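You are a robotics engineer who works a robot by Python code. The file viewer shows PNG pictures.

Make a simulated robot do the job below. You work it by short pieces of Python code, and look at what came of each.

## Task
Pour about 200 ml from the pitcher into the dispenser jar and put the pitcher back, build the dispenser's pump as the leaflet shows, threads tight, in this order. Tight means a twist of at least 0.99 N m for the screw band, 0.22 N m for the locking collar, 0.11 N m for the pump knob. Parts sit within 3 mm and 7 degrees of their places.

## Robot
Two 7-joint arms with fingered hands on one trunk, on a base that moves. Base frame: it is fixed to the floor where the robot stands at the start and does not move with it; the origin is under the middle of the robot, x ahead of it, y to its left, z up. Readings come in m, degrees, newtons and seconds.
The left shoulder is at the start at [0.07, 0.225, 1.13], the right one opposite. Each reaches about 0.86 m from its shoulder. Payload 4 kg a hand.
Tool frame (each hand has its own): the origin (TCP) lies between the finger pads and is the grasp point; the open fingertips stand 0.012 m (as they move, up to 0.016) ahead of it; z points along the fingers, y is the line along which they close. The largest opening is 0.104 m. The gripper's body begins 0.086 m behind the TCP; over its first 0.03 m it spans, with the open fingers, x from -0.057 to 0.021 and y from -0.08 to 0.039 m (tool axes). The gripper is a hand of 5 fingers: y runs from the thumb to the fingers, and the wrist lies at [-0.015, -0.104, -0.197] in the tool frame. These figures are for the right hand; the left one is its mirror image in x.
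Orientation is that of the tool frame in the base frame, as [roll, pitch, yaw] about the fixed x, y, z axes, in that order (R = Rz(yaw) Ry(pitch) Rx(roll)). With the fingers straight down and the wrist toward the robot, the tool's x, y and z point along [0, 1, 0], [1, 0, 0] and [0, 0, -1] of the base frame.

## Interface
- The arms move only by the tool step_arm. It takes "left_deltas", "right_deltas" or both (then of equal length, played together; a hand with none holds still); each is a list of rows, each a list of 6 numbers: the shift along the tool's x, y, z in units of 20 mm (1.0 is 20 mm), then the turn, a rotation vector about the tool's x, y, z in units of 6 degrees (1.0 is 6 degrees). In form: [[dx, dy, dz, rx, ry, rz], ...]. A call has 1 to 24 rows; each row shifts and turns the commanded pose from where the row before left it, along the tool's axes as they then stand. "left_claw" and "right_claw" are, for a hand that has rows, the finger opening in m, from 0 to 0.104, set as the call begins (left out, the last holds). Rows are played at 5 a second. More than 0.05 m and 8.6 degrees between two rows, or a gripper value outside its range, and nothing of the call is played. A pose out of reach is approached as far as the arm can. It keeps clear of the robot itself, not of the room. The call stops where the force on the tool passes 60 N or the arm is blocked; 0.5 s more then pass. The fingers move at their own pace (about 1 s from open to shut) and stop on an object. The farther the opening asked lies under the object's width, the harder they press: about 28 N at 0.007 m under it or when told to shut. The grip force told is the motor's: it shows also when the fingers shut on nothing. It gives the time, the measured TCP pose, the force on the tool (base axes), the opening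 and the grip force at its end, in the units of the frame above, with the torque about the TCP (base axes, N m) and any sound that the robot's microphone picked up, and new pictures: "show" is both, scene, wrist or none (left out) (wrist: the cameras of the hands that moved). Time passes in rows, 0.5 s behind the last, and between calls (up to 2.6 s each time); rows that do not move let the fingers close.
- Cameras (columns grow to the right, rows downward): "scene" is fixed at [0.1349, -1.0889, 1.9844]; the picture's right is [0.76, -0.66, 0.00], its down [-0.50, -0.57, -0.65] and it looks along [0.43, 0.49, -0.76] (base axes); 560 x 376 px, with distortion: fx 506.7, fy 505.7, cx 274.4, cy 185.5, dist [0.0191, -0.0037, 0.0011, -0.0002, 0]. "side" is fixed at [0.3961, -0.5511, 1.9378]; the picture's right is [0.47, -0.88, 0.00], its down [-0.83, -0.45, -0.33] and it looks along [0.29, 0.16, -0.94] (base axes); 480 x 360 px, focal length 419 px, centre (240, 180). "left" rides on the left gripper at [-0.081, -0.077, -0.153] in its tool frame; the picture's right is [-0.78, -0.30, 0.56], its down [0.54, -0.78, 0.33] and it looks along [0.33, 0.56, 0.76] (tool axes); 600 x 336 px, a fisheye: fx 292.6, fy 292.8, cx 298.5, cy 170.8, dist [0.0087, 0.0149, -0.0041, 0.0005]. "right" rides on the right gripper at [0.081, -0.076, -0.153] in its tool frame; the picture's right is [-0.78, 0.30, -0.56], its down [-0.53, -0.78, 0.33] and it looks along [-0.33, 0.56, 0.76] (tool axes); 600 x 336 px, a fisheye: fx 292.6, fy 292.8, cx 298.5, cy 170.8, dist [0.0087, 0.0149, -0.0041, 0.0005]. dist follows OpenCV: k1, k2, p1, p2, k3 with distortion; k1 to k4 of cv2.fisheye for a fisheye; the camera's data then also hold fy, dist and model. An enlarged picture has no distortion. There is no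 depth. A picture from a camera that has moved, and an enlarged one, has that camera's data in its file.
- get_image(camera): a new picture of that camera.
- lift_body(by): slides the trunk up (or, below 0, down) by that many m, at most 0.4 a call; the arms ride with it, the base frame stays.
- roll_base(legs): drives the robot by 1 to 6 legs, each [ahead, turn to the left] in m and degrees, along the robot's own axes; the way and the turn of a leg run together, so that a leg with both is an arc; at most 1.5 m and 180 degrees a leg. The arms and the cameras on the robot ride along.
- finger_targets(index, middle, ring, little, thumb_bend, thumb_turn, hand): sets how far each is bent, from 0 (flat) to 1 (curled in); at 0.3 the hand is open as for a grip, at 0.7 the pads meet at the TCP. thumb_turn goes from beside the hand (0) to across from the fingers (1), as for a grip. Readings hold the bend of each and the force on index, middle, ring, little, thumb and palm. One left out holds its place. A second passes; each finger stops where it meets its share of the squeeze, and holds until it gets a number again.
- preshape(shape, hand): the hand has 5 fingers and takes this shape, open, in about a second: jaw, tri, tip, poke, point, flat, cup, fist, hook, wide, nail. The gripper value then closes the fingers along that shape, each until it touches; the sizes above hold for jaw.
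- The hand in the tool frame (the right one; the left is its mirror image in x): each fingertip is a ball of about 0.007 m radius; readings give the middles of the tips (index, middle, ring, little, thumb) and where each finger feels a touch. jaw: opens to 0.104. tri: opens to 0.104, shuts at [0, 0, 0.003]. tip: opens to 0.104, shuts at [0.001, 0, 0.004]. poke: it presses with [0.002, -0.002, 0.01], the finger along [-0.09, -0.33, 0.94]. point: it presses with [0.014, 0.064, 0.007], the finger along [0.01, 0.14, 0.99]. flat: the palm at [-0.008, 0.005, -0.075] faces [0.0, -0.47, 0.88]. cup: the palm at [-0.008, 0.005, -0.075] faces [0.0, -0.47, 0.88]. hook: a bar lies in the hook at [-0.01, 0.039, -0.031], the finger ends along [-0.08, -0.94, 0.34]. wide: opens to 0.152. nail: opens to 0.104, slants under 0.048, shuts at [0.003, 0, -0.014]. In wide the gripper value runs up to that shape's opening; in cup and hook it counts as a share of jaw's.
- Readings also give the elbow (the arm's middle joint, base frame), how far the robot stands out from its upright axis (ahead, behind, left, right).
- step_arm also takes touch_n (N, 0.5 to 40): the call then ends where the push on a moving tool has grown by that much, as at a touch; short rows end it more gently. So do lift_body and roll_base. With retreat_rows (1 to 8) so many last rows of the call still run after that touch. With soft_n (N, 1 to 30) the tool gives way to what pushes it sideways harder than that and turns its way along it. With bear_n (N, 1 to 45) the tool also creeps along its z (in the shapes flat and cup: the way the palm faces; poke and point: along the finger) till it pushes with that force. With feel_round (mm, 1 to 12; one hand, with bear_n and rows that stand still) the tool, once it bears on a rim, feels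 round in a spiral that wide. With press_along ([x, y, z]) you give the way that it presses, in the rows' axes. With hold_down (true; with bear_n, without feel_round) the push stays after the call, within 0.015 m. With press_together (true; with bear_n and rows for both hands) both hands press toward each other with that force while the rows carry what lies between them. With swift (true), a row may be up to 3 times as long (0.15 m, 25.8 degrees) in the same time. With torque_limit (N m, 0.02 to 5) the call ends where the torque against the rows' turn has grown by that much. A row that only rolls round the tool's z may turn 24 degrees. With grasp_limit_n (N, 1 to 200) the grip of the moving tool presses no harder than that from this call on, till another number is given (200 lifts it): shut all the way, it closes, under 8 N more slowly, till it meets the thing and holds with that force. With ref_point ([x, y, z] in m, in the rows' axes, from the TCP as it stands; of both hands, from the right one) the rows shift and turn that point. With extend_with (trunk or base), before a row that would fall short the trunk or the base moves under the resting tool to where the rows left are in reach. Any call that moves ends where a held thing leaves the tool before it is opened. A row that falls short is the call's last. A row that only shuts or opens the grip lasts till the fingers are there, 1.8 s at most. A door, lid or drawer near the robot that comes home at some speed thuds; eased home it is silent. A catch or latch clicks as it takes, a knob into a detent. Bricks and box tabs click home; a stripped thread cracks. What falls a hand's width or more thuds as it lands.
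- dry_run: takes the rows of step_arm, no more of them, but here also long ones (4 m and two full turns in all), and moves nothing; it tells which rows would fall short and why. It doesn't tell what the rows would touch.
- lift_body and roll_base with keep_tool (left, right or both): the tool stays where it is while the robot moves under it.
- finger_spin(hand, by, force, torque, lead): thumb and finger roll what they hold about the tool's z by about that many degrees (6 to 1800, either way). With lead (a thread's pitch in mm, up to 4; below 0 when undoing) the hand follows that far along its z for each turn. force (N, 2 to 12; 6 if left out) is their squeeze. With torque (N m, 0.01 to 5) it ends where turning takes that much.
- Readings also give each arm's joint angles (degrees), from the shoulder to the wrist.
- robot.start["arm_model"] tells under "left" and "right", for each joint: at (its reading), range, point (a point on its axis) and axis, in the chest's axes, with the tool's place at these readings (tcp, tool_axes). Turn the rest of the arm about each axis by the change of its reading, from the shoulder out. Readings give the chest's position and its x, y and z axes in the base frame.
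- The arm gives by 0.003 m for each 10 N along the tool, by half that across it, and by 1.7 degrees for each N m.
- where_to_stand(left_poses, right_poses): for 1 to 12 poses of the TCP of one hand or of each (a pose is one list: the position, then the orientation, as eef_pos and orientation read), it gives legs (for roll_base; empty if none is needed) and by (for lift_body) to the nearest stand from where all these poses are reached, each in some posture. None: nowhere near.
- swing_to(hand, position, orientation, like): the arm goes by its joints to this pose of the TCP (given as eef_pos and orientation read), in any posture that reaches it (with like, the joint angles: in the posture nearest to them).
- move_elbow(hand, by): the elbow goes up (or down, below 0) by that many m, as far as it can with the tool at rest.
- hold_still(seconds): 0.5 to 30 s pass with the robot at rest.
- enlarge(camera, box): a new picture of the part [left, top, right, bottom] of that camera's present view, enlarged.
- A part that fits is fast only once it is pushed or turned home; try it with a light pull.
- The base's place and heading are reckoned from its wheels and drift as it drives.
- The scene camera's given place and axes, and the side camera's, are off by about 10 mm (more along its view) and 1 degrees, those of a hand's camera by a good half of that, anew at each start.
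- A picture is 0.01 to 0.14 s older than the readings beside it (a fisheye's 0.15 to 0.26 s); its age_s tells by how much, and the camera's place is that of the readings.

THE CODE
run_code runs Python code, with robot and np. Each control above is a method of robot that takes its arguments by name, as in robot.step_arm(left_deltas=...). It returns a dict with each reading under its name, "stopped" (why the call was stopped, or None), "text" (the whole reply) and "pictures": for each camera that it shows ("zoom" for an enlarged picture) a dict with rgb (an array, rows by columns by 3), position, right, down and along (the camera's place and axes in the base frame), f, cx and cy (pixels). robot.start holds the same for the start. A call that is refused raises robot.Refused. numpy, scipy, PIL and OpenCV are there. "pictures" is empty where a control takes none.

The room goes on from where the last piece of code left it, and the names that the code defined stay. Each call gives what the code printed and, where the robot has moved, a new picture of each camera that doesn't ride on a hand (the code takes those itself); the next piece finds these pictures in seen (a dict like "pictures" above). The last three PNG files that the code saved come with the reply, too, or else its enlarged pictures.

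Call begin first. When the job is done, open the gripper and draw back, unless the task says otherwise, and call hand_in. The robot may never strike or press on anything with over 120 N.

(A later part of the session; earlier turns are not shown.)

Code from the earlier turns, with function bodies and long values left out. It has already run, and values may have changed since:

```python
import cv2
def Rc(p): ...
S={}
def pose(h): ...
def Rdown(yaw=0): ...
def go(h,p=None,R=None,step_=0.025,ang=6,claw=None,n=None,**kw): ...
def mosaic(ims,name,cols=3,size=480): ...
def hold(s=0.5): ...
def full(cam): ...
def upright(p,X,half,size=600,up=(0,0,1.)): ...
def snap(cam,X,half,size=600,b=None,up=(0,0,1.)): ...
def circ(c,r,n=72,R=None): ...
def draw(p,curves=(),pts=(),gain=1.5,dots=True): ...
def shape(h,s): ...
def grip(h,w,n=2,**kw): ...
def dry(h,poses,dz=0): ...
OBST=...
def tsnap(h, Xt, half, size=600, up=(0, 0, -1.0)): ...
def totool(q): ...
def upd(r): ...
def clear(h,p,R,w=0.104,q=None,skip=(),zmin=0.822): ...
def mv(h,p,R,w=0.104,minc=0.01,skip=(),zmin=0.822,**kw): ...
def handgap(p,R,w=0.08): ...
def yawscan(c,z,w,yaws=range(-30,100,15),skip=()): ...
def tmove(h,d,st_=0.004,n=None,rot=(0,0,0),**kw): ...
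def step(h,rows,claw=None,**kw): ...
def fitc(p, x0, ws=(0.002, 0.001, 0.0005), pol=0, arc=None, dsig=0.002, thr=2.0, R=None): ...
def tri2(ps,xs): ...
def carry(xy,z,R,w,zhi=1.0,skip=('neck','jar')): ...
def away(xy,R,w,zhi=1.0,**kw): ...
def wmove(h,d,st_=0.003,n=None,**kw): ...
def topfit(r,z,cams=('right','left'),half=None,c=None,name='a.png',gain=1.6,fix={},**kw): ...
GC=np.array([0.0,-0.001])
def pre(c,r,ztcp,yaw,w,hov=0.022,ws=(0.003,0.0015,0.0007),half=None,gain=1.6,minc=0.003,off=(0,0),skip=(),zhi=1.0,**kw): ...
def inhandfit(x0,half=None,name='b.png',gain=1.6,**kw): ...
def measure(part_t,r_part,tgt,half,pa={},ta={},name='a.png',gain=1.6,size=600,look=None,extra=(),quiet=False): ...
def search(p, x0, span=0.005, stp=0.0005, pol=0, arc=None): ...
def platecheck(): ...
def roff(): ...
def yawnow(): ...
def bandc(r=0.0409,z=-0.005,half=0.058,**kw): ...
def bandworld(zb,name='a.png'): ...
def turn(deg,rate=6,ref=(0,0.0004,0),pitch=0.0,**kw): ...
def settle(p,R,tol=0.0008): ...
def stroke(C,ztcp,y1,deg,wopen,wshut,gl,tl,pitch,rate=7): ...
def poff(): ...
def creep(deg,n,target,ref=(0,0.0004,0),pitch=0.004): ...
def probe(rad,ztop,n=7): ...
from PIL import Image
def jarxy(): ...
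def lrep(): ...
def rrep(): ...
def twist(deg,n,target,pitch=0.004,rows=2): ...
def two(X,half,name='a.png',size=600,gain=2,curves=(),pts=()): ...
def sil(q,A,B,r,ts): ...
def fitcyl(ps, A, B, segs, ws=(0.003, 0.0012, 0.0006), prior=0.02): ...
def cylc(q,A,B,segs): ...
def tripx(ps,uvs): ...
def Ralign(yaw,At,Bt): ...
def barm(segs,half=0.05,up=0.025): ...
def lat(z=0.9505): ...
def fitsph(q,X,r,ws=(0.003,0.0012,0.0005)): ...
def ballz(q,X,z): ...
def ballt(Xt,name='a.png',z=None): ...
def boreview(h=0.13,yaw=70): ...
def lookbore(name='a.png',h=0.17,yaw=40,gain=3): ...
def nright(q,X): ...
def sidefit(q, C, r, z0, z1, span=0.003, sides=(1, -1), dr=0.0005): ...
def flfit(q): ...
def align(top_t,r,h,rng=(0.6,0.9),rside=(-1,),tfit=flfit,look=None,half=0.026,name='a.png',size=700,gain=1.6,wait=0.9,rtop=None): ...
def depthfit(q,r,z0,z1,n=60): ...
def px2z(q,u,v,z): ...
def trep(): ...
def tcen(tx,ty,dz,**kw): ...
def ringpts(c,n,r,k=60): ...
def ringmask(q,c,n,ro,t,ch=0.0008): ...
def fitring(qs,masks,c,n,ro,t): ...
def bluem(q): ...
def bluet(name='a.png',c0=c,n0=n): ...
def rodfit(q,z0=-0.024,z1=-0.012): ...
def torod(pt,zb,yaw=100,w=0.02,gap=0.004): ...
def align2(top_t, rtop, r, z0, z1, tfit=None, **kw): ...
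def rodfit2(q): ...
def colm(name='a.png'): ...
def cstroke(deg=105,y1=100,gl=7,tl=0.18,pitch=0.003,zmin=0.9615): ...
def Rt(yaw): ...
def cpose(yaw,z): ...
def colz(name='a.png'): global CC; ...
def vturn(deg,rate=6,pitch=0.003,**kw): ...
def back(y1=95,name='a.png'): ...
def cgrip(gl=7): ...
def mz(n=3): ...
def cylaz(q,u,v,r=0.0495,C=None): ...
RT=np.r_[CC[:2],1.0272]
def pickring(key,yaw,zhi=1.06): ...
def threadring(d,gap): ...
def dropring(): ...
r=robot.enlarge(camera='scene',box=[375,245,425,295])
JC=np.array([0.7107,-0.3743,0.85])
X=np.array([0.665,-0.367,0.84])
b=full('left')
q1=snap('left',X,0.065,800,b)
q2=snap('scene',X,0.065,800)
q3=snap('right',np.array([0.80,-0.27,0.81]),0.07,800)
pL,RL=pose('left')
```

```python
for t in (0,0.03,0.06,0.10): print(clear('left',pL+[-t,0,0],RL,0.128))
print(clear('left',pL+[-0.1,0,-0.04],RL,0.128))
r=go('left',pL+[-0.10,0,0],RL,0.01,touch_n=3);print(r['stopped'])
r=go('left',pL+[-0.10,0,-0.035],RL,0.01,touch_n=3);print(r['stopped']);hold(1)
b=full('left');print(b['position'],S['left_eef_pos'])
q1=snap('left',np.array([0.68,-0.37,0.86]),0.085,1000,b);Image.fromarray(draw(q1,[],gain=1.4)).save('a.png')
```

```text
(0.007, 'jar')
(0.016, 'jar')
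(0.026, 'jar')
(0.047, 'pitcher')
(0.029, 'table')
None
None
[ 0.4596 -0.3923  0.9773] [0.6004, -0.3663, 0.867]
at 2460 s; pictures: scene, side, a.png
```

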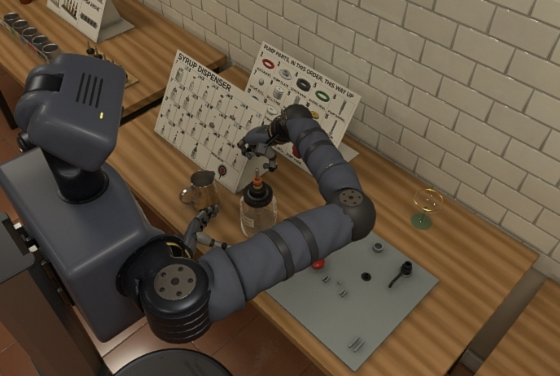

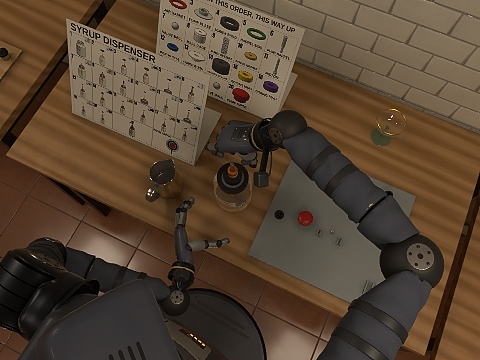

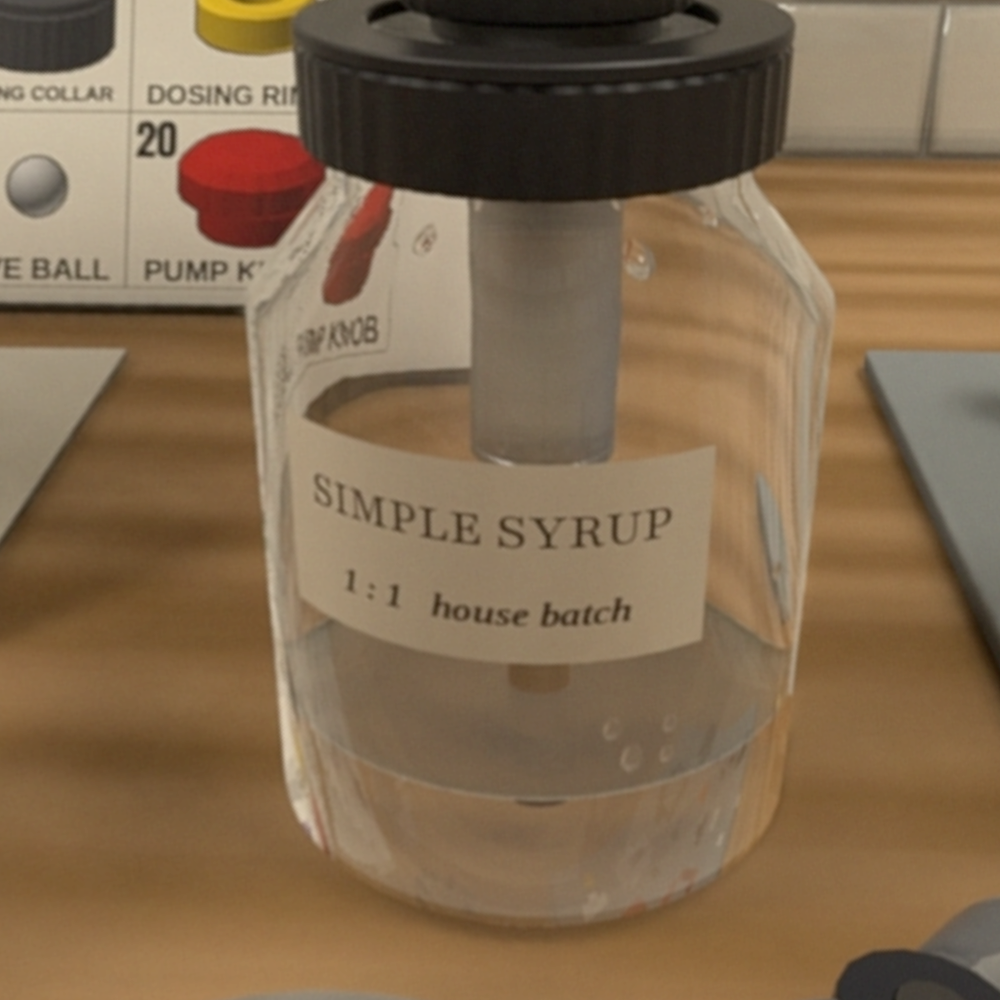

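```python
QL=q1
def ray(q,u,v):
    d=Rc(q)@[(u-q['cx'])/q['f'],(v-q['cy'])/q['f'],1];return d/np.linalg.norm(d)
o=q1['position']
for (a,b_) in [((257,420),(819,420)),((273,650),(797,650)),((294,60),(794,60)),((470,400),(616,400))]:
    az=[np.arctan2(*ray(q1,*p)[[1,0]]) for p in (a,b_)];D=np.linalg.norm(JC[:2]-o[:2]);m=np.mean(az);print('centre',o[:2]+D*np.array([np.cos(m),np.sin(m)]),'r',D*np.sin(abs(az[0]-az[1])/2))
az=[np.arctan2(*ray(q1,*p)[[1,0]]) for p in ((257,420),(819,420))];m=np.mean(az);Cq=o[:2]+D*np.array([np.cos(m),np.sin(m)])
for r_ in (0.0475,0.049,0.0505):
    out=[]
    for a,b_ in [((293,411),(715,446)),((300,594),(702,640)),((313,490),(673,520)),((344,580),(631,612))]:
        A,B=cylaz(q1,*a,r_,Cq),cylaz(q1,*b_,r_,Cq);out.append((A,B,round((A[0]+B[0])/2,1)))
    print(r_,*out,sep='\n  ')
print('cam az',np.degrees(np.arctan2(*(o[:2]-Cq)[::-1]))%360)
```

```text
centre [ 0.7107 -0.3739] r 0.05161757475315457
centre [ 0.7107 -0.3739] r 0.0523000883948276
centre [ 0.7107 -0.3742] r 0.04111789096534588
centre [ 0.7108 -0.375 ] r 0.013582540368238409
0.0475
  ((123.0, 0.8727), (221.4, 0.8742), 172.2)
  ((118.1, 0.8337), (221.9, 0.837), 170.0)
  ((130.7, 0.8603), (212.2, 0.8628), 171.4)
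  ((140.5, 0.846), (203.9, 0.8469), 172.2)
0.049
  ((127.7, 0.8746), (219.7, 0.8752), 173.7)
  ((124.2, 0.837), (220.1, 0.8383), 172.2)
  ((134.0, 0.8619), (211.0, 0.8638), 172.5)
  ((142.7, 0.8475), (203.1, 0.848), 172.9)
0.0505
  ((131.4, 0.8762), (218.1, 0.8762), 174.8)
  ((128.5, 0.8395), (218.5, 0.8397), 173.5)
  ((136.8, 0.8634), (209.9, 0.8648), 173.4)
  ((144.7, 0.8488), (202.4, 0.849), 173.6)
cam az 184.2097328271472
at 2460 s; pictures: none, as the robot has not moved
```

```python
LAZ=174.0
b=full('left');Image.fromarray(b['rgb']).resize((1200,672)).save('a.png')
r=robot.enlarge(camera='side',box=[120,115,145,140]); i1=cv2.resize(r['pictures']['zoom']['rgb'],(700,700),interpolation=cv2.INTER_CUBIC)
r=robot.enlarge(camera='side',box=[160,132,185,157]); i2=cv2.resize(r['pictures']['zoom']['rgb'],(700,700),interpolation=cv2.INTER_CUBIC)
Image.fromarray(np.clip(np.hstack([i1,i2])*1.8,0,255).astype(np.uint8)).save('b.png')
```

```text
at 2460 s; pictures: a.png, b.png
```

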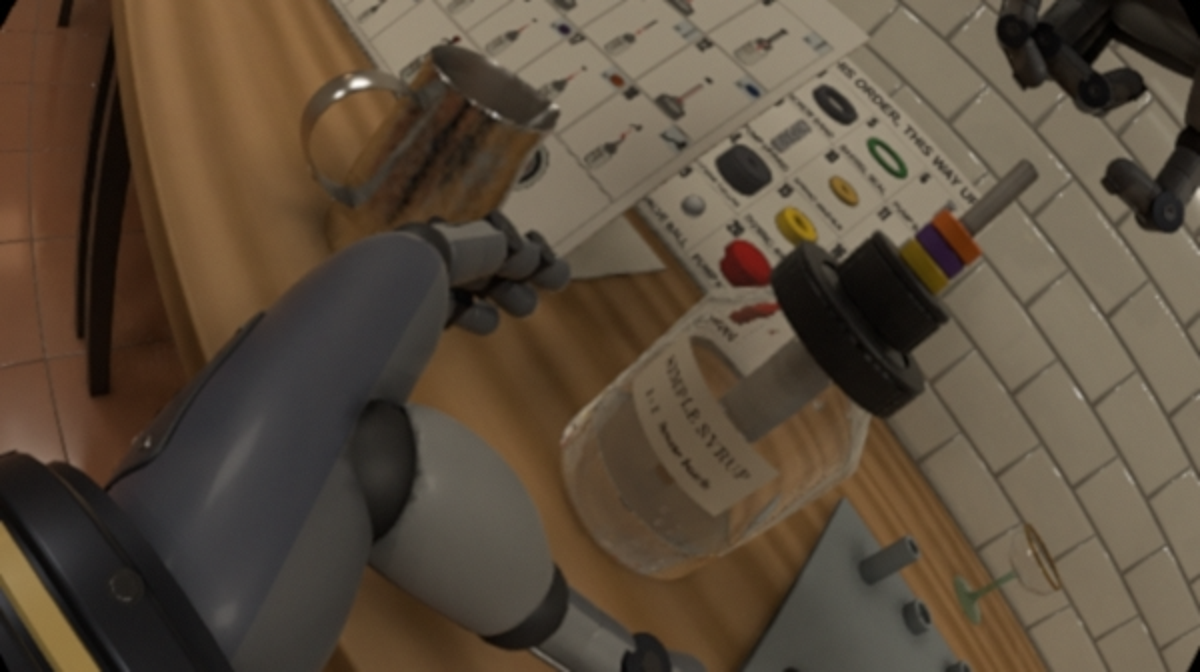

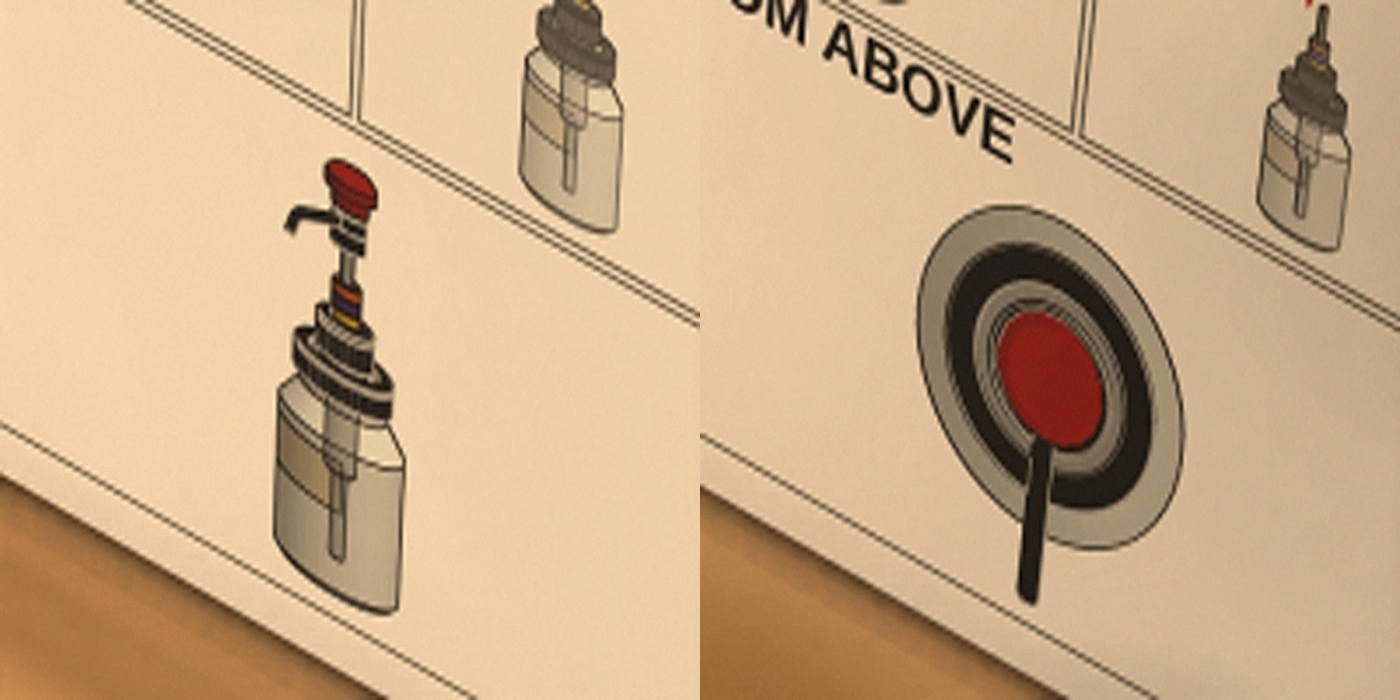

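```python
r=go('left',[0.60,-0.367,0.925],RL,0.012,touch_n=3);print(r['stopped'],clear('left',np.array([0.665,-0.367,0.925]),RL,0.128))
r=go('left',[0.665,-0.367,0.925],RL,0.012,touch_n=3);print(r['stopped'],S['left_eef_pos'])
print(GC)
for yaw in (60,75,90,100,110):
    R=Rdown(yaw);t=np.array([0.898,-0.757,0.81])
    print(yaw,dry('right',[(np.r_[t[:2],1.05],R),(t,R)])[:200].split('\n')[0],clear('right',t,R,0.045,zmin=0.7,skip=('spout','spout2','spout3')))
```

```text
None (0.02, 'jar')
None [0.6674, -0.3675, 0.9262]
[ 0.    -0.001]
60 right hand would fall short: row 2 (row 2: joint 4 at its end (1 is at the shoulder); short by 0.012 m and 0.0 degrees; the last pose is in reach with the trunk moved by -0.05 m; with extend_with the  (0.043, 'pcup')
75 right hand would fall short: row 2 (row 2: joint 4 at its end (1 is at the shoulder); short by 0.089 m and 0.0 degrees; the last pose is in reach with the trunk moved by -0.1 m; with extend_with the r (0.039, 'pcup')
90 right hand would fall short: row 2 (row 2: the arm is stretched; short by 0.228 m and 0.0 degrees; the last pose is in reach with the trunk moved by -0.25 m; with extend_with the robot looks for a pla (0.039, 'pcup')
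100 right hand would fall short: row 1, 2 (row 1: the arm is stretched; short by 0.027 m and 0.0 degrees; no clear posture reaches the last pose from here; it does with the base 0.1 m ahead and 0.0 to the (0.041, 'pcup')
110 right hand would fall short: row 1, 2 (row 1: the arm is stretched; short by 0.051 m and 1.0 degrees; no clear posture reaches the last pose from here; it does with the base 0.1 m ahead and 0.0 to the (0.046, 'pcup')
at 2466 s; pictures: scene, side
```

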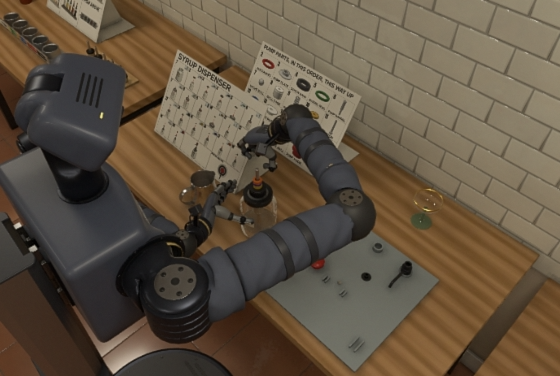

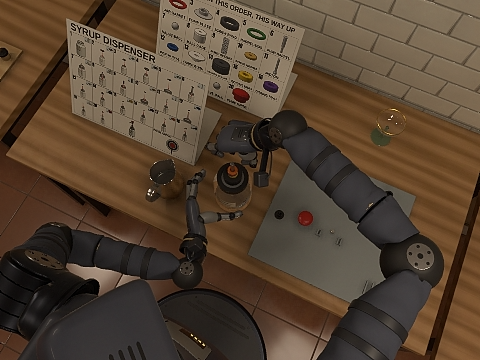

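```python
print(S['chest position'],S['trunk travel left (down, up)'])
for dz in (-0.1,-0.15,-0.2):
  for yaw in (60,70,80):
    R=Rdown(yaw);t=np.array([0.898,-0.757,0.805])
    print(dz,yaw,dry('right',[(np.r_[t[:2],1.05],R),(t,R)],dz)[:130].split('\n')[0])
for dz in (0,-0.1,-0.15):
    print(dz,dry('right',[([0.7107,-0.3745,1.09],Rdown(100)),([0.7107,-0.3745,1.09],Rdown(60)),([0.7107,-0.3745,1.02],Rdown(60))],dz)[:130].split('\n')[0])
```

```text
[0.2216, -0.4767, 1.279] [-0.773, 0.167]
-0.1 60 every row is in reach
-0.1 70 every row is in reach
-0.1 80 right hand would fall short: row 2 (row 2: joint 4 at its end (1 is at the shoulder); short by 0.025 m and 0.0 degrees; the last p
-0.15 60 every row is in reach
-0.15 70 every row is in reach
-0.15 80 every row is in reach
-0.2 60 every row is in reach
-0.2 70 every row is in reach
-0.2 80 right hand would fall short: row 1 (row 1: the arm is stretched; short by 0.008 m and 0.0 degrees; another posture of the arm reac
0 every row is in reach
-0.1 every row is in reach
-0.15 every row is in reach
at 2466 s; pictures: scene, side
```

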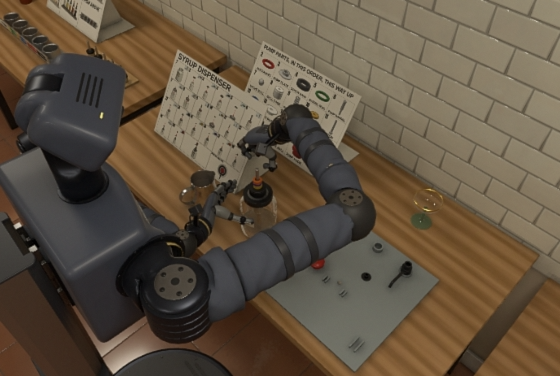

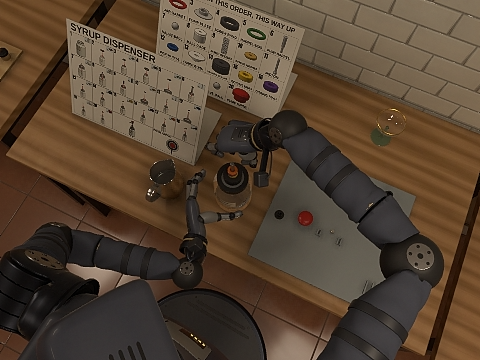

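```python
R=Rdown(72)
away([0.86,-0.68],R,0.045,zhi=1.07)
shape('right','tri');grip('right',0.046,3)
r=upd(robot.lift_body(by=-0.14,keep_tool='both'));print(r['stopped'],S['chest position'],S['left_eef_pos'],S['right_eef_pos'])
print(dry('right',[([0.898,-0.757,1.0],R),([0.898,-0.757,0.805],R)])[:100])
mv('right',np.array([0.898,-0.757,1.0]),R,0.046,0.012,step_=0.02)
mv('right',np.array([0.898,-0.757,0.87]),R,0.046,0.012,step_=0.015,zmin=0.7);hold(1)
qa=snap('right',np.array([0.875,-0.757,0.81]),0.055,900);Image.fromarray(draw(qa,[],gain=2.2)).save('a.png')
qs=snap('side',np.array([0.875,-0.757,0.81]),0.055,600);qc=snap('scene',np.array([0.875,-0.757,0.81]),0.055,600);mosaic([draw(qs,[],gain=2.2),draw(qc,[],gain=2.2)],'b.png',2,600)
```

```text
None [0.2213, -0.4759, 1.141] [0.6678, -0.3672, 0.9266] [0.8598, -0.6808, 1.0708]
every row is in reach
right fingertips at the last pose, as now bent (base frame): [[0.898, -0.726,
at 2482 s; pictures: scene, side, a.png, b.png
```

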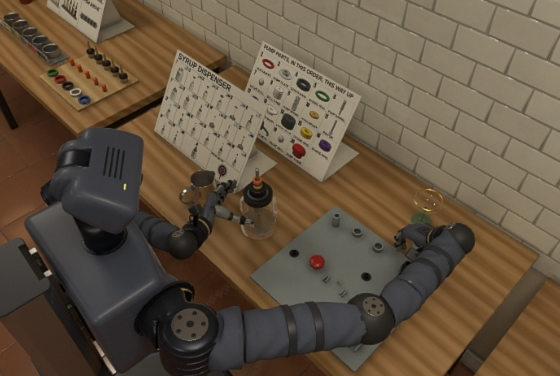

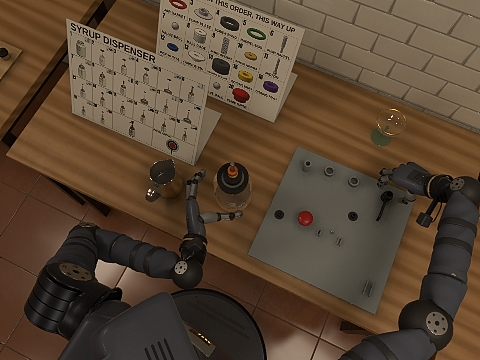

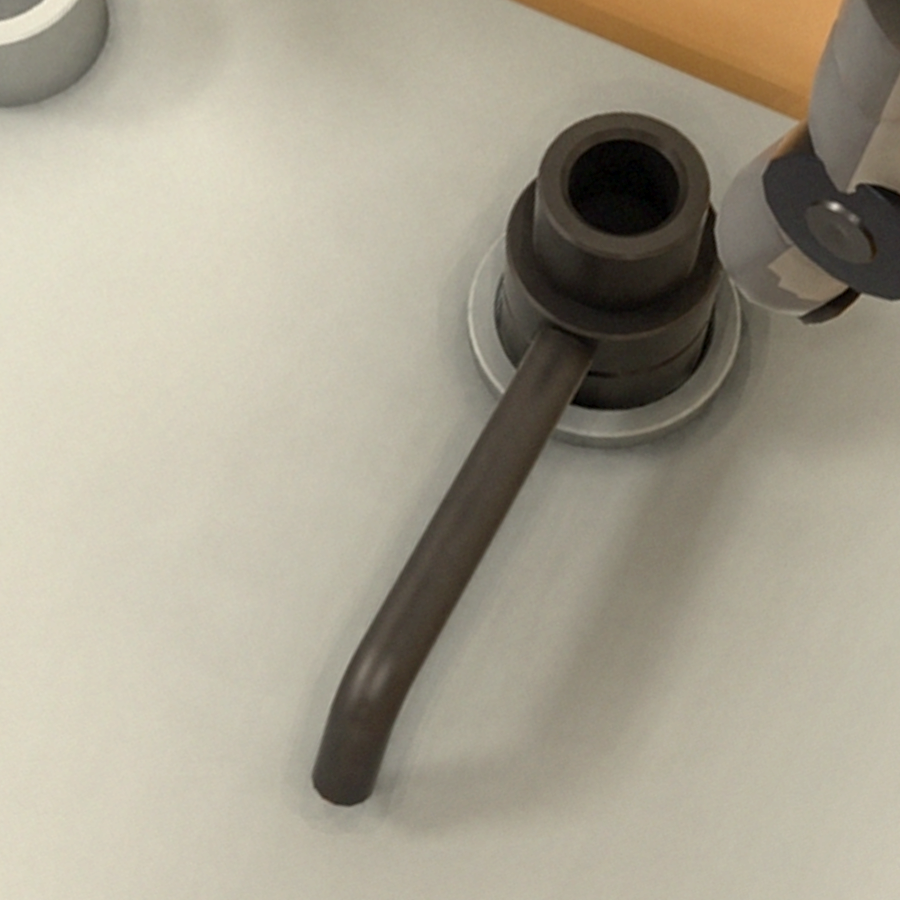

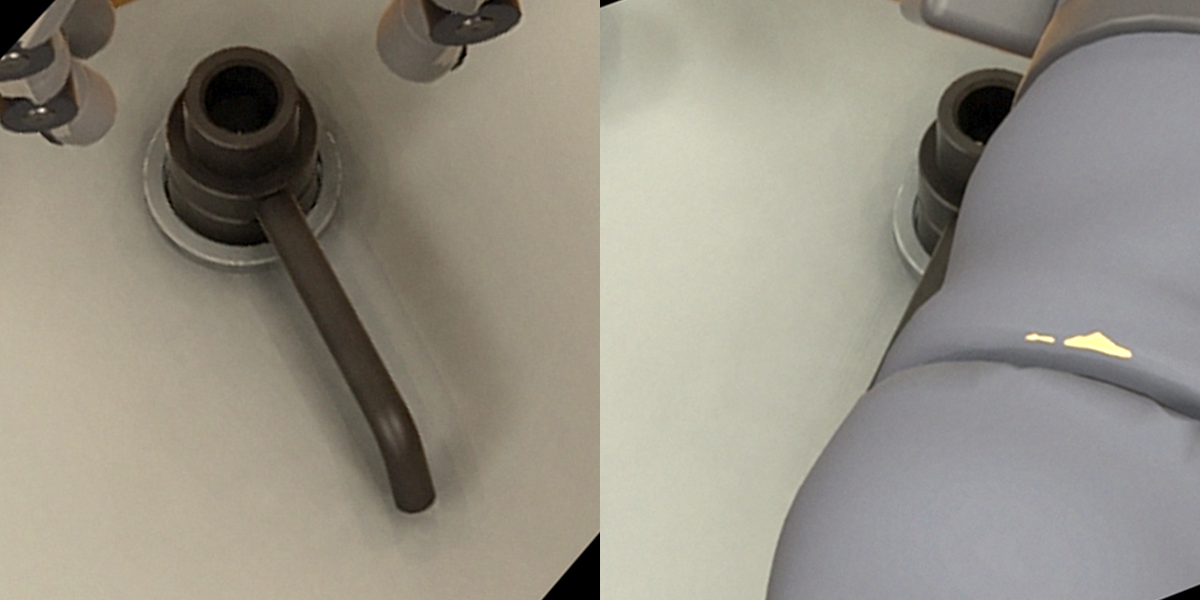

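```python
def tri2(obs):
    A=np.zeros((3,3));bb=np.zeros(3)
    for q,u,v in obs:
        d=ray(q,u,v);M=np.eye(3)-np.outer(d,d);A+=M;bb+=M@q['position']
    X=np.linalg.solve(A,bb);return X,[round(float(np.linalg.norm(np.cross(X-q['position'],ray(q,u,v))))*1e3,2) for q,u,v in obs]
print('top',tri2([(qa,623,187),(qs,241,97)]));print('bend',tri2([(qa,385,672),(qs,397,428)]));print('tip',tri2([(qa,343,780),(qs,414,496)]))
print('holder',tri2([(qa,605,310),(qs,243,172)]))
R2=Rdown(10);mv('right',np.array([0.92,-0.757,0.87]),R2,0.046,0.012,step_=0.015,zmin=0.7);hold(1)
qb=snap('right',np.array([0.875,-0.757,0.81]),0.055,900);Image.fromarray(draw(qb,[],gain=2.2)).save('a.png')
```

```text
top (array([ 0.9111, -0.7602,  0.8233]), [0.17, 0.17])
bend (array([ 0.8475, -0.7644,  0.8046]), [0.78, 0.78])
tip (array([ 0.8371, -0.7645,  0.7931]), [0.38, 0.38])
holder (array([ 0.911 , -0.7603,  0.7918]), [0.1, 0.1])
at 2486 s; pictures: scene, side, a.png
```

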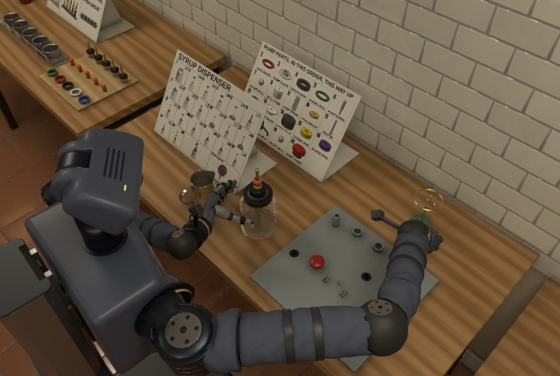

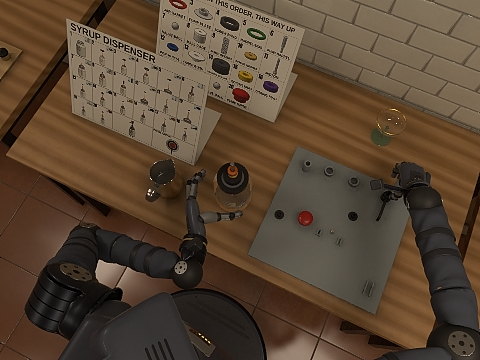

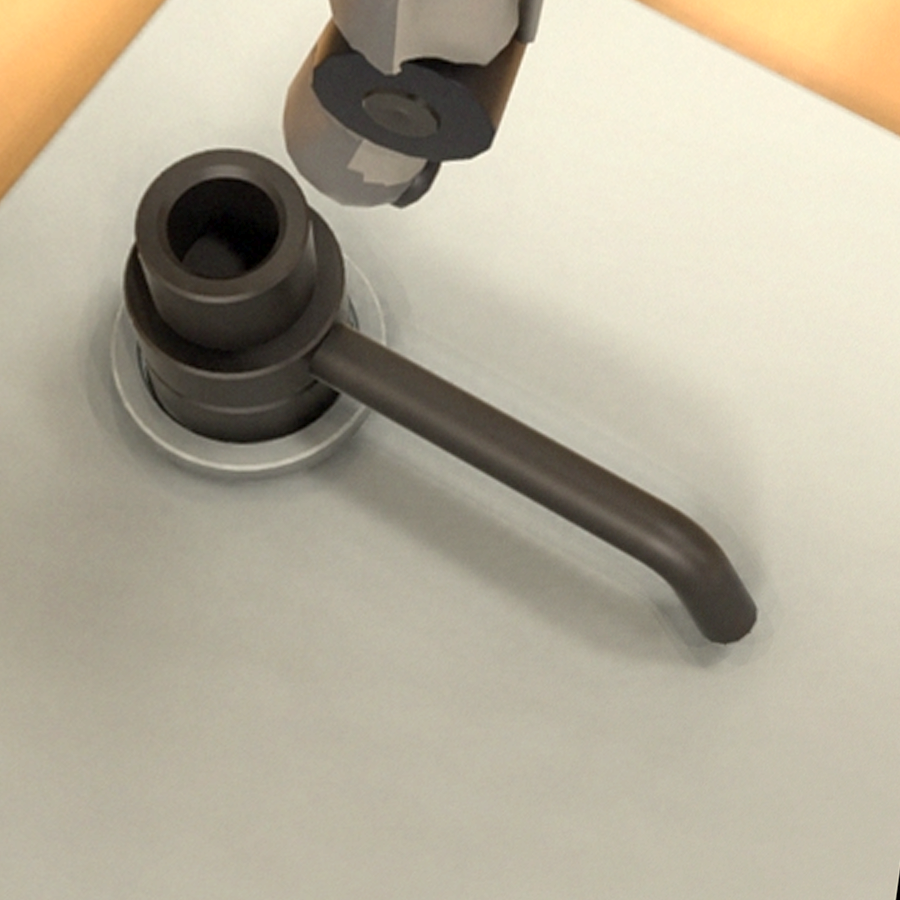

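```python
print('top',tri2([(qa,623,187),(qb,223,228)]));print('bend',tri2([(qa,385,672),(qb,680,540)]));print('tip',tri2([(qa,343,780),(qb,729,618)]));print('root',tri2([(qa,565,350),(qb,328,350)]))
H=tri2([(qa,623,187),(qb,223,228)])[0]
cv=[circ(H,0.0063),circ(H-[0,0,0.001],0.0099),circ(H-[0,0,0.0125],0.0128),circ(np.r_[H[:2],0.7995],0.0124),circ(np.r_[H[:2],0.792],0.0165)]
qa2=upright(qa,H-[0,0,0.015],0.026,700,(0,0,1.));qb2=upright(qb,H-[0,0,0.015],0.026,700,(0,0,1.))
mosaic([draw(qa2,cv,gain=2.6),draw(qb2,cv,gain=2.6)],'a.png',2,700)
```

```text
top (array([ 0.9108, -0.7602,  0.8233]), [0.06, 0.06])
bend (array([ 0.8466, -0.7646,  0.8078]), [0.74, 0.74])
tip (array([ 0.8368, -0.7646,  0.7927]), [0.1, 0.1])
root (array([ 0.8971, -0.7611,  0.804 ]), [0.07, 0.07])
at 2486 s; pictures: a.png
```

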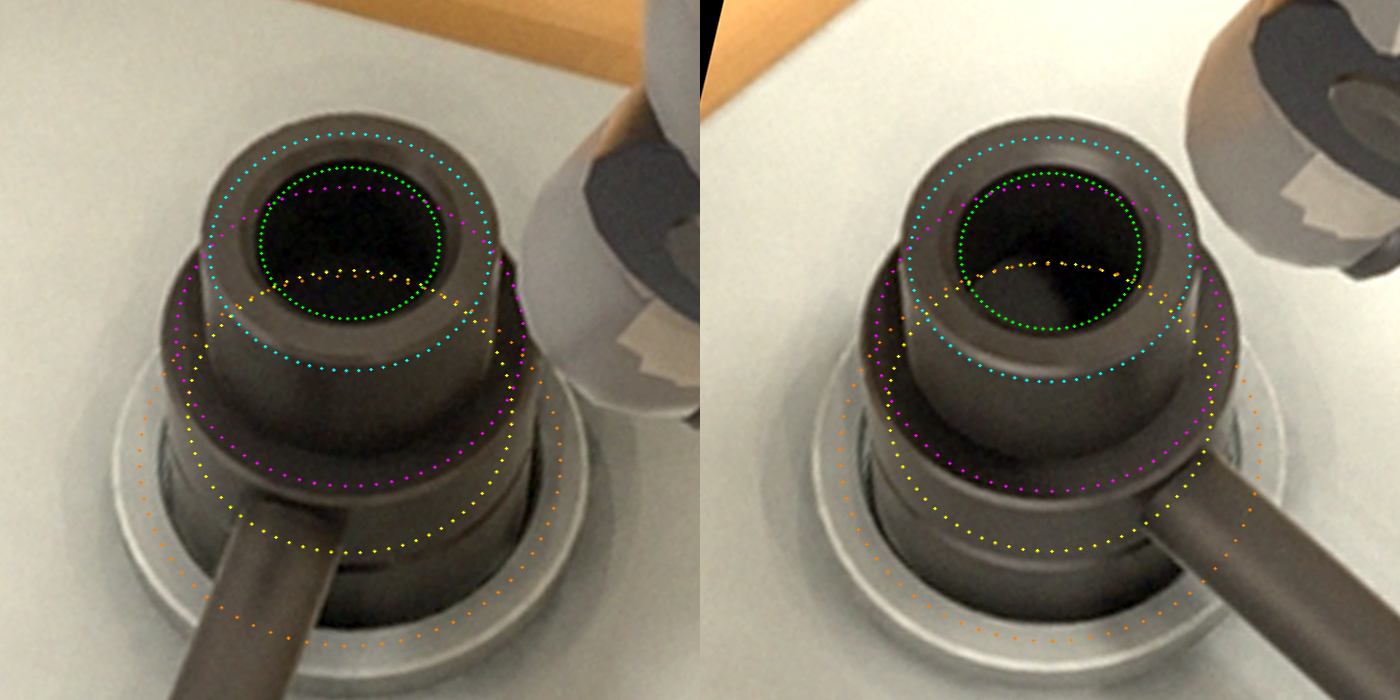

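```python
H=np.array([0.9108,-0.7602,0.8235]);R=Rdown(76);T=np.array([-0.002,-0.001])
OBST['spout']=(H[0],H[1],0.0185,0.824)
t=np.r_[H[:2],0.808]-R@np.r_[T,0]
print(dry('right',[(t+[0,0,0.06],R),(t,R)])[:400])
mv('right',t+[0,0,0.06],R,0.046,0.012,step_=0.012,zmin=0.7,ang=5);go('right',t+[0,0,0.032],R,0.006);hold(1)
q=snap('right',H,0.03,700);x,e,n=fitc(q,np.r_[H,0.0064],ws=(0.002,0.001,0.0005),dsig=0.0003);p,R_=q['tool'];print(x,e,n,R_.T@(x[:3]-p),S['right_fingertips'])
Image.fromarray(draw(q,[circ(x[:3],0.0064)],p+np.array(S['right_fingertips'])@R_.T,gain=2.2)).save('a.png')
```

```text
right hand would fall short: row 2 (row 2: the arm is stretched; short by 0.005 m and 0.0 degrees; the last pose is in reach with the trunk moved by -0.05 m; with extend_with the robot looks for a place from which the rows are in reach)
right fingertips at the last pose, as now bent (base frame): [[0.908, -0.728, 0.804], [0.925, -0.732, 0.804], [0.932, -0.772, 0.863], [0.942, -0.775, 0.87], [0.901
[ 0.9105 -0.76    0.8234  0.0064] 0.16 38 [-0.0019 -0.0002  0.017 ] [[0.0082, 0.0301, 0.0041], [-0.0089, 0.0304, 0.004], [-0.0246, -0.007, -0.0548], [-0.0356, -0.0077, -0.0615], [-0.0009, -0.0311, 0.0029]]
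at 2492 s; pictures: scene, side, a.png
```

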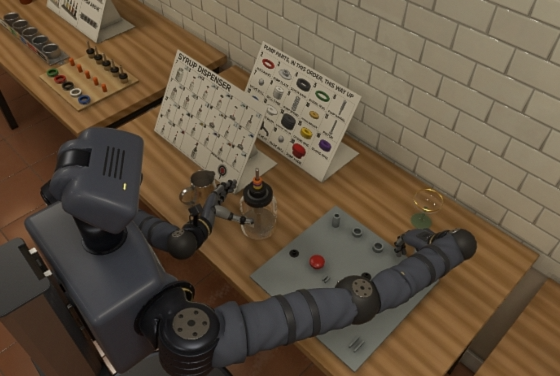

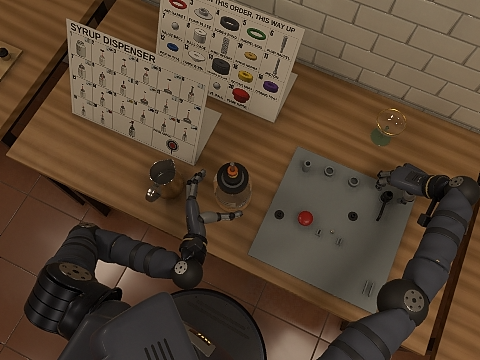

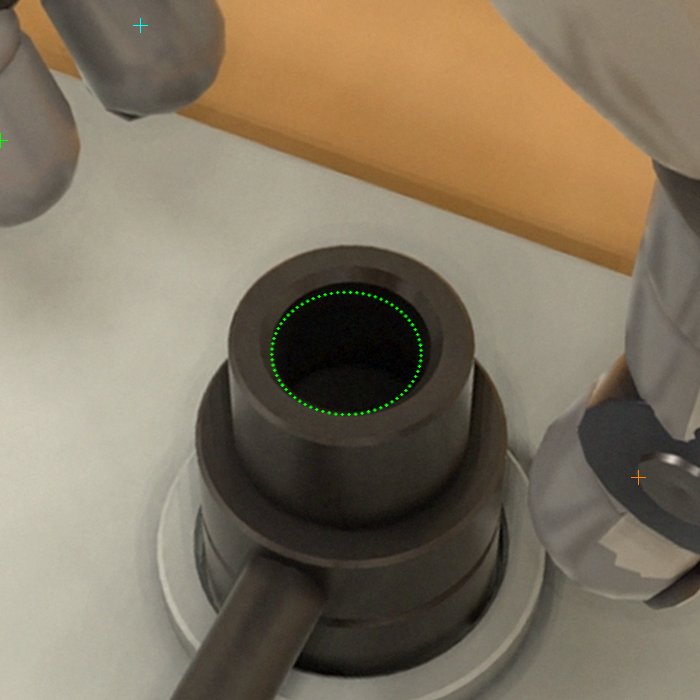

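```python
H=x[:3].copy();R=Rdown(68);T=np.array([-0.0015,-0.0007]);t=np.r_[H[:2],0.808]-R@np.r_[T,0]
txt=dry('right',[(t+[0,0,0.032],R),(t,R),(t-[0,0,0.008],R)]);print(txt[:200])
if txt.startswith('every'):
    go('right',t+[0,0,0.032],R,0.006,ang=3);r=go('right',t,R,0.004,touch_n=2);print(r['stopped'])
    x=inhandfit([*T,-0.0155,0.0105],name='a.png',gain=2.2,dsig=0.0003,ws=(0.002,0.001,0.0005),half=0.032);rrep();print(S['right_fingertips'])
```

```text
every row is in reach
right fingertips at the last pose, as now bent (base frame): [[0.912, -0.729, 0.796], [0.928, -0.735, 0.796], [0.929, -0.775, 0.855], [0.939, -0.78, 0.862], [0.897, -0.788, 0.797
None
in hand [-0.0025 -0.0014 -0.0156  0.0105] 0.03 93
yaw 68.0 z 0.8097 w 0.0457 gf 0.0 ff [0.0, 0.0, 0.1, 0.0, 0.1, 0.0] F [-0.4, 0.1, -0.4] M [0.05, 0.01, -0.01] | LM [0.0, -0.04, 0.01] Lff [0.0, 0.0, 0.0, 0.1, 0.1, 0.1]
[[0.0082, 0.0301, 0.0041], [-0.0089, 0.0304, 0.004], [-0.0246, -0.007, -0.0548], [-0.0356, -0.0077, -0.0615], [-0.0009, -0.0311, 0.0029]]
at 2495 s; pictures: scene, side, a.png
```

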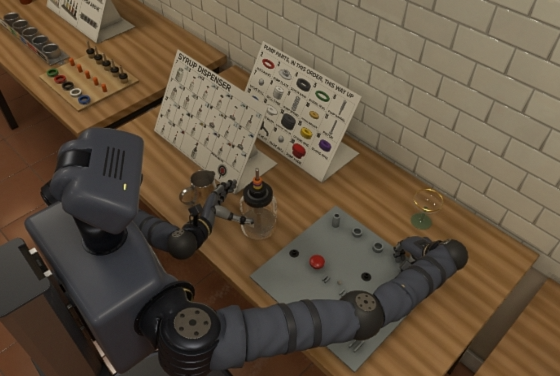

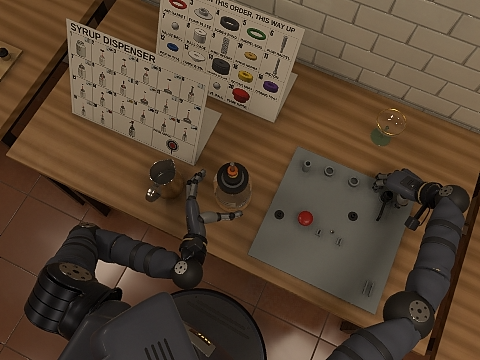

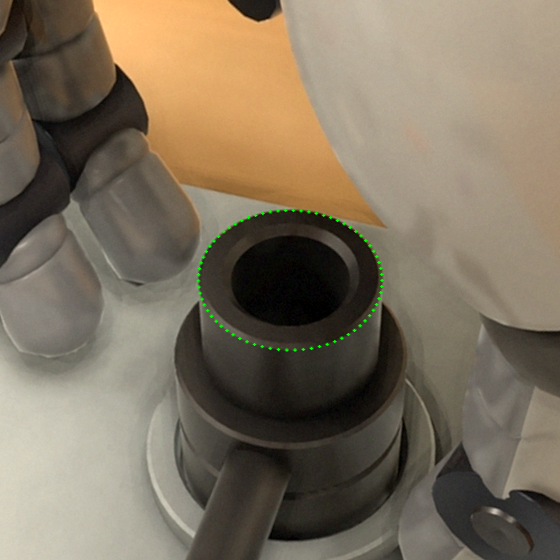

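```python
hold(0.5);z=S['right_eef_pos'][2];print(z)
x=inhandfit([*x[:2],z-0.823,0.0105],name=None,dsig=0.0001,ws=(0.003,0.001,0.0005),half=0.032)
T=np.array([-0.001,-0.0005]);tmove('right',np.r_[x[:2]-T,z-0.8078],n=1);hold(0.5);z=S['right_eef_pos'][2]
x=inhandfit([*T,z-0.823,0.0105],name=None,dsig=0.0001,ws=(0.003,0.001,0.0005),half=0.032);print(z)
grip('right',0.0,6,grasp_limit_n=7);hold(0.6);rrep();print(S.get('right_touch'),S['right_fingertips'])
x=inhandfit(x,name='a.png',gain=2.2,dsig=0.0002,ws=(0.002,0.001,0.0005),half=0.032)
```

```text
0.8097
in hand [-0.0032 -0.0005 -0.0143  0.0105] 0.05 85
in hand [-0.0009 -0.0007 -0.0164  0.0105] 0.05 88
0.8064
yaw 67.9 z 0.8073 w 0.0199 gf 6.8 ff [2.9, 3.3, 0.0, 0.0, 7.0, 0.0] F [-0.4, -0.8, 0.8] M [-0.06, 0.0, 0.0] | LM [0.02, -0.02, 0.01] Lff [0.1, 0.0, 0.0, 0.0, 0.0, 0.1]
[[0.0057, 0.0122, 0.0044], [-0.0058, 0.0123, 0.0038], None, None, [-0.0002, -0.0146, 0.0046]] [[0.0091, 0.0171, 0.0041], [-0.0081, 0.0166, 0.0035], [-0.0251, -0.0047, -0.0657], [-0.0371, -0.0063, -0.0698], [0.0002, -0.0198, 0.003]]
in hand [-0.0004  0.0002 -0.0167  0.0105] 0.1 77
at 2503 s; pictures: scene, side, a.png
```

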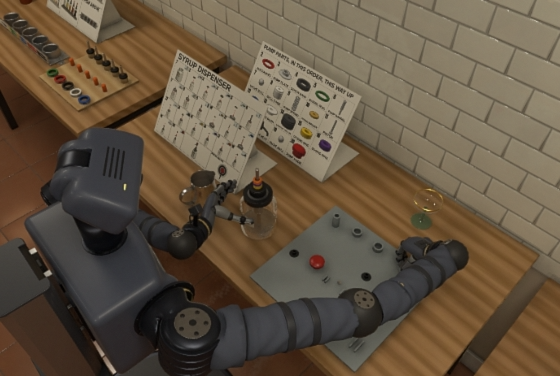

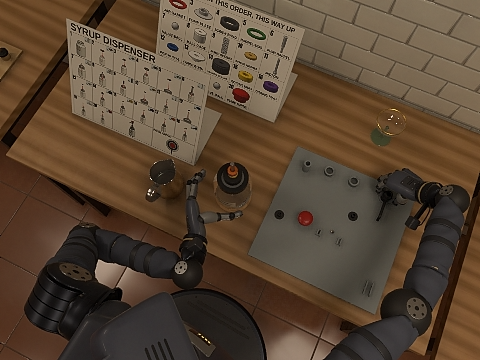

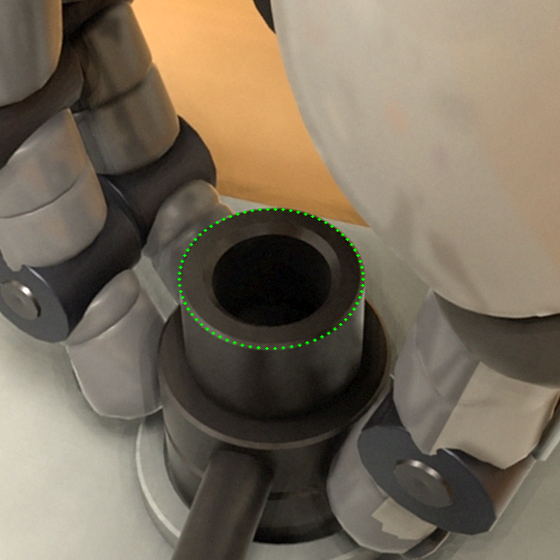

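```python
q0=totool(tsnap('right',[0.03,-0.014,0.0],0.055,700))
wmove('right',[0,0,0.015],0.003);hold(1.2);rrep();print(S.get('right_touch'))
x=inhandfit(x,name='a.png',gain=2.2,dsig=0.0003,ws=(0.002,0.001,0.0005),half=0.032)
q1=totool(tsnap('right',[0.03,-0.014,0.0],0.055,700));mosaic([draw(q0,[],gain=2),draw(q1,[],gain=2)],'b.png',2,700)
```

```text
yaw 68.0 z 0.8206 w 0.0194 gf 7.3 ff [3.1, 3.5, 0.0, 0.0, 6.6, 0.1] F [-0.1, 0.5, 0.3] M [0.01, 0.03, 0.02] | LM [-0.02, -0.01, 0.01] Lff [0.0, 0.0, 0.0, 0.0, 0.0, 0.0]
[[0.0066, 0.0123, 0.0039], [-0.0065, 0.0124, 0.0038], None, None, [0.0004, -0.0136, 0.0037]]
in hand [-0.0002  0.0004 -0.0166  0.0105] 0.08 81
at 2506 s; pictures: scene, side, a.png, b.png
```

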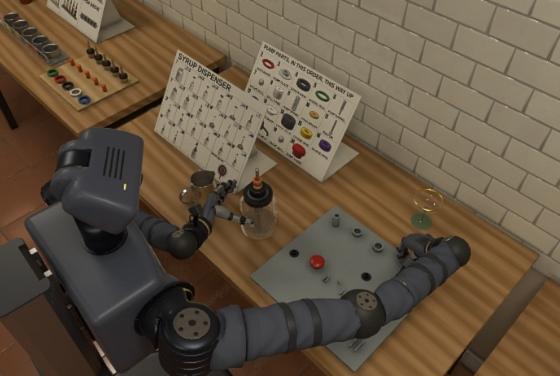

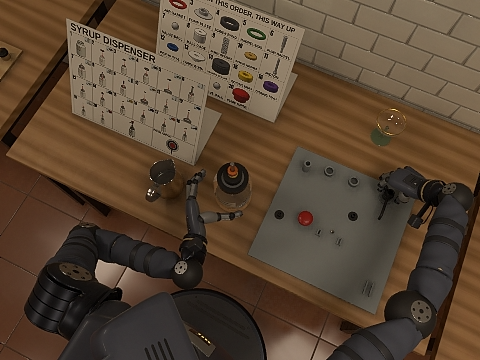

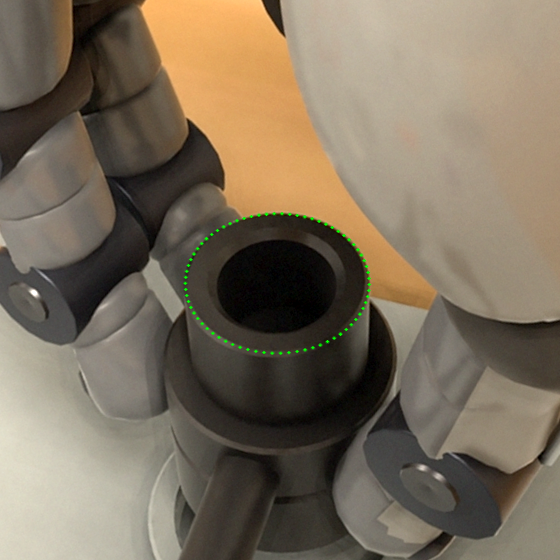

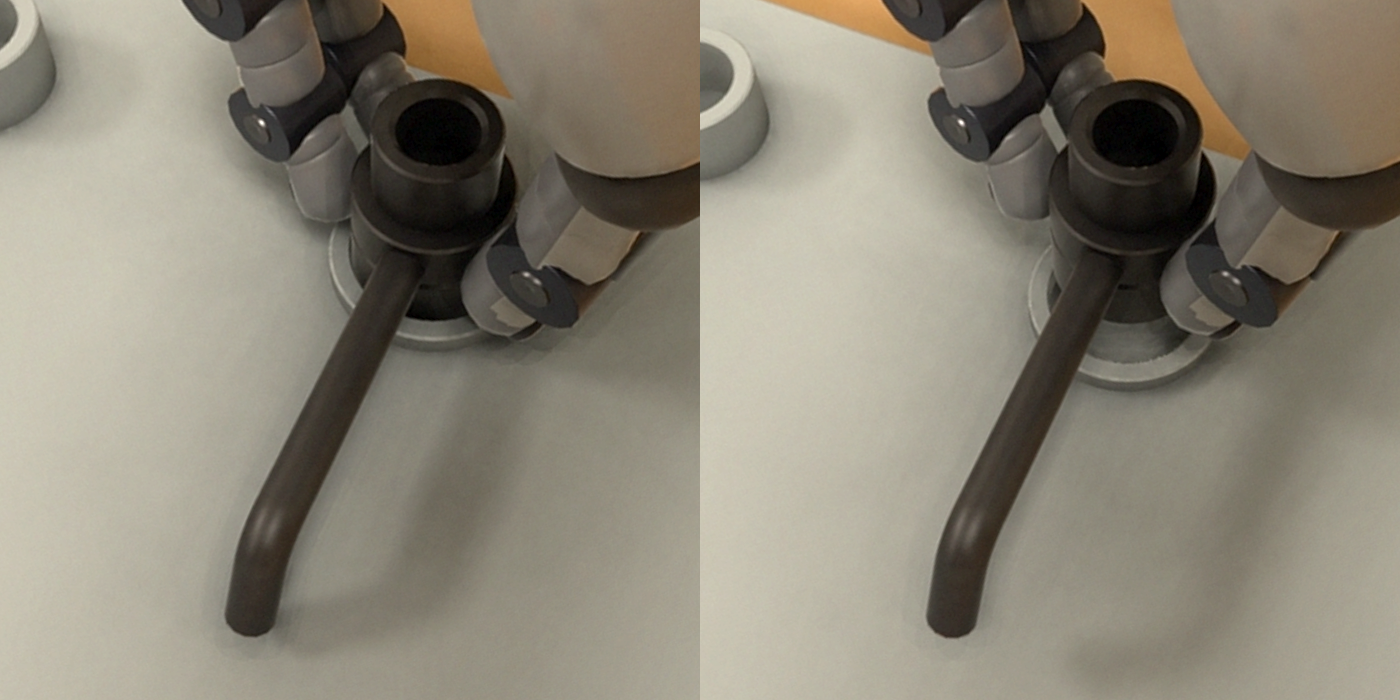

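```python
for k in ('spout2','spout3'): OBST.pop(k,None)
OBST['spout']=(H[0],H[1],0.0185,0.793)
pt=x[:3].copy();R=Rdown(68)
go('right',np.r_[pose('right')[0][:2],0.90],R,0.01)
mv('right',np.array([0.80,-0.58,1.10]),R,0.03,0.012,step_=0.016)
r=upd(robot.lift_body(by=0.10,keep_tool='both'));print(r['stopped'],S['chest position'],S['left_eef_pos'],S['right_eef_pos'])
R=Rdown(100);xy=RT[:2]-(R@np.r_[pt[:2],0])[:2]
print(dry('right',[(np.r_[xy,1.10],R),(np.r_[xy,1.02],R),(np.r_[xy,1.02],Rdown(55))])[:100],handgap(np.r_[xy,1.02],R,0.03))
mv('right',np.r_[xy,1.10],R,0.03,0.012,step_=0.016,ang=4);hold(1);rrep()
two(np.r_[RT[:2],1.075],0.05,'a.png',size=750,gain=2)
```

```text
None [0.2212, -0.477, 1.2391] [0.666, -0.3686, 0.9256] [0.8014, -0.5805, 1.097]
every row is in reach
right fingertips at the last pose, as now bent (base frame): [[0.713, -0.356,  0.084
yaw 99.6 z 1.1002 w 0.0216 gf 7.5 ff [3.2, 3.4, 0.1, 0.1, 6.5, 0.0] F [-0.8, 0.3, -0.3] M [-0.01, -0.02, 0.03] | LM [-0.01, 0.0, -0.03] Lff [0.0, 0.0, 0.0, 0.0, 0.0, 0.0]
at 2519 s; pictures: scene, side, a.png
```

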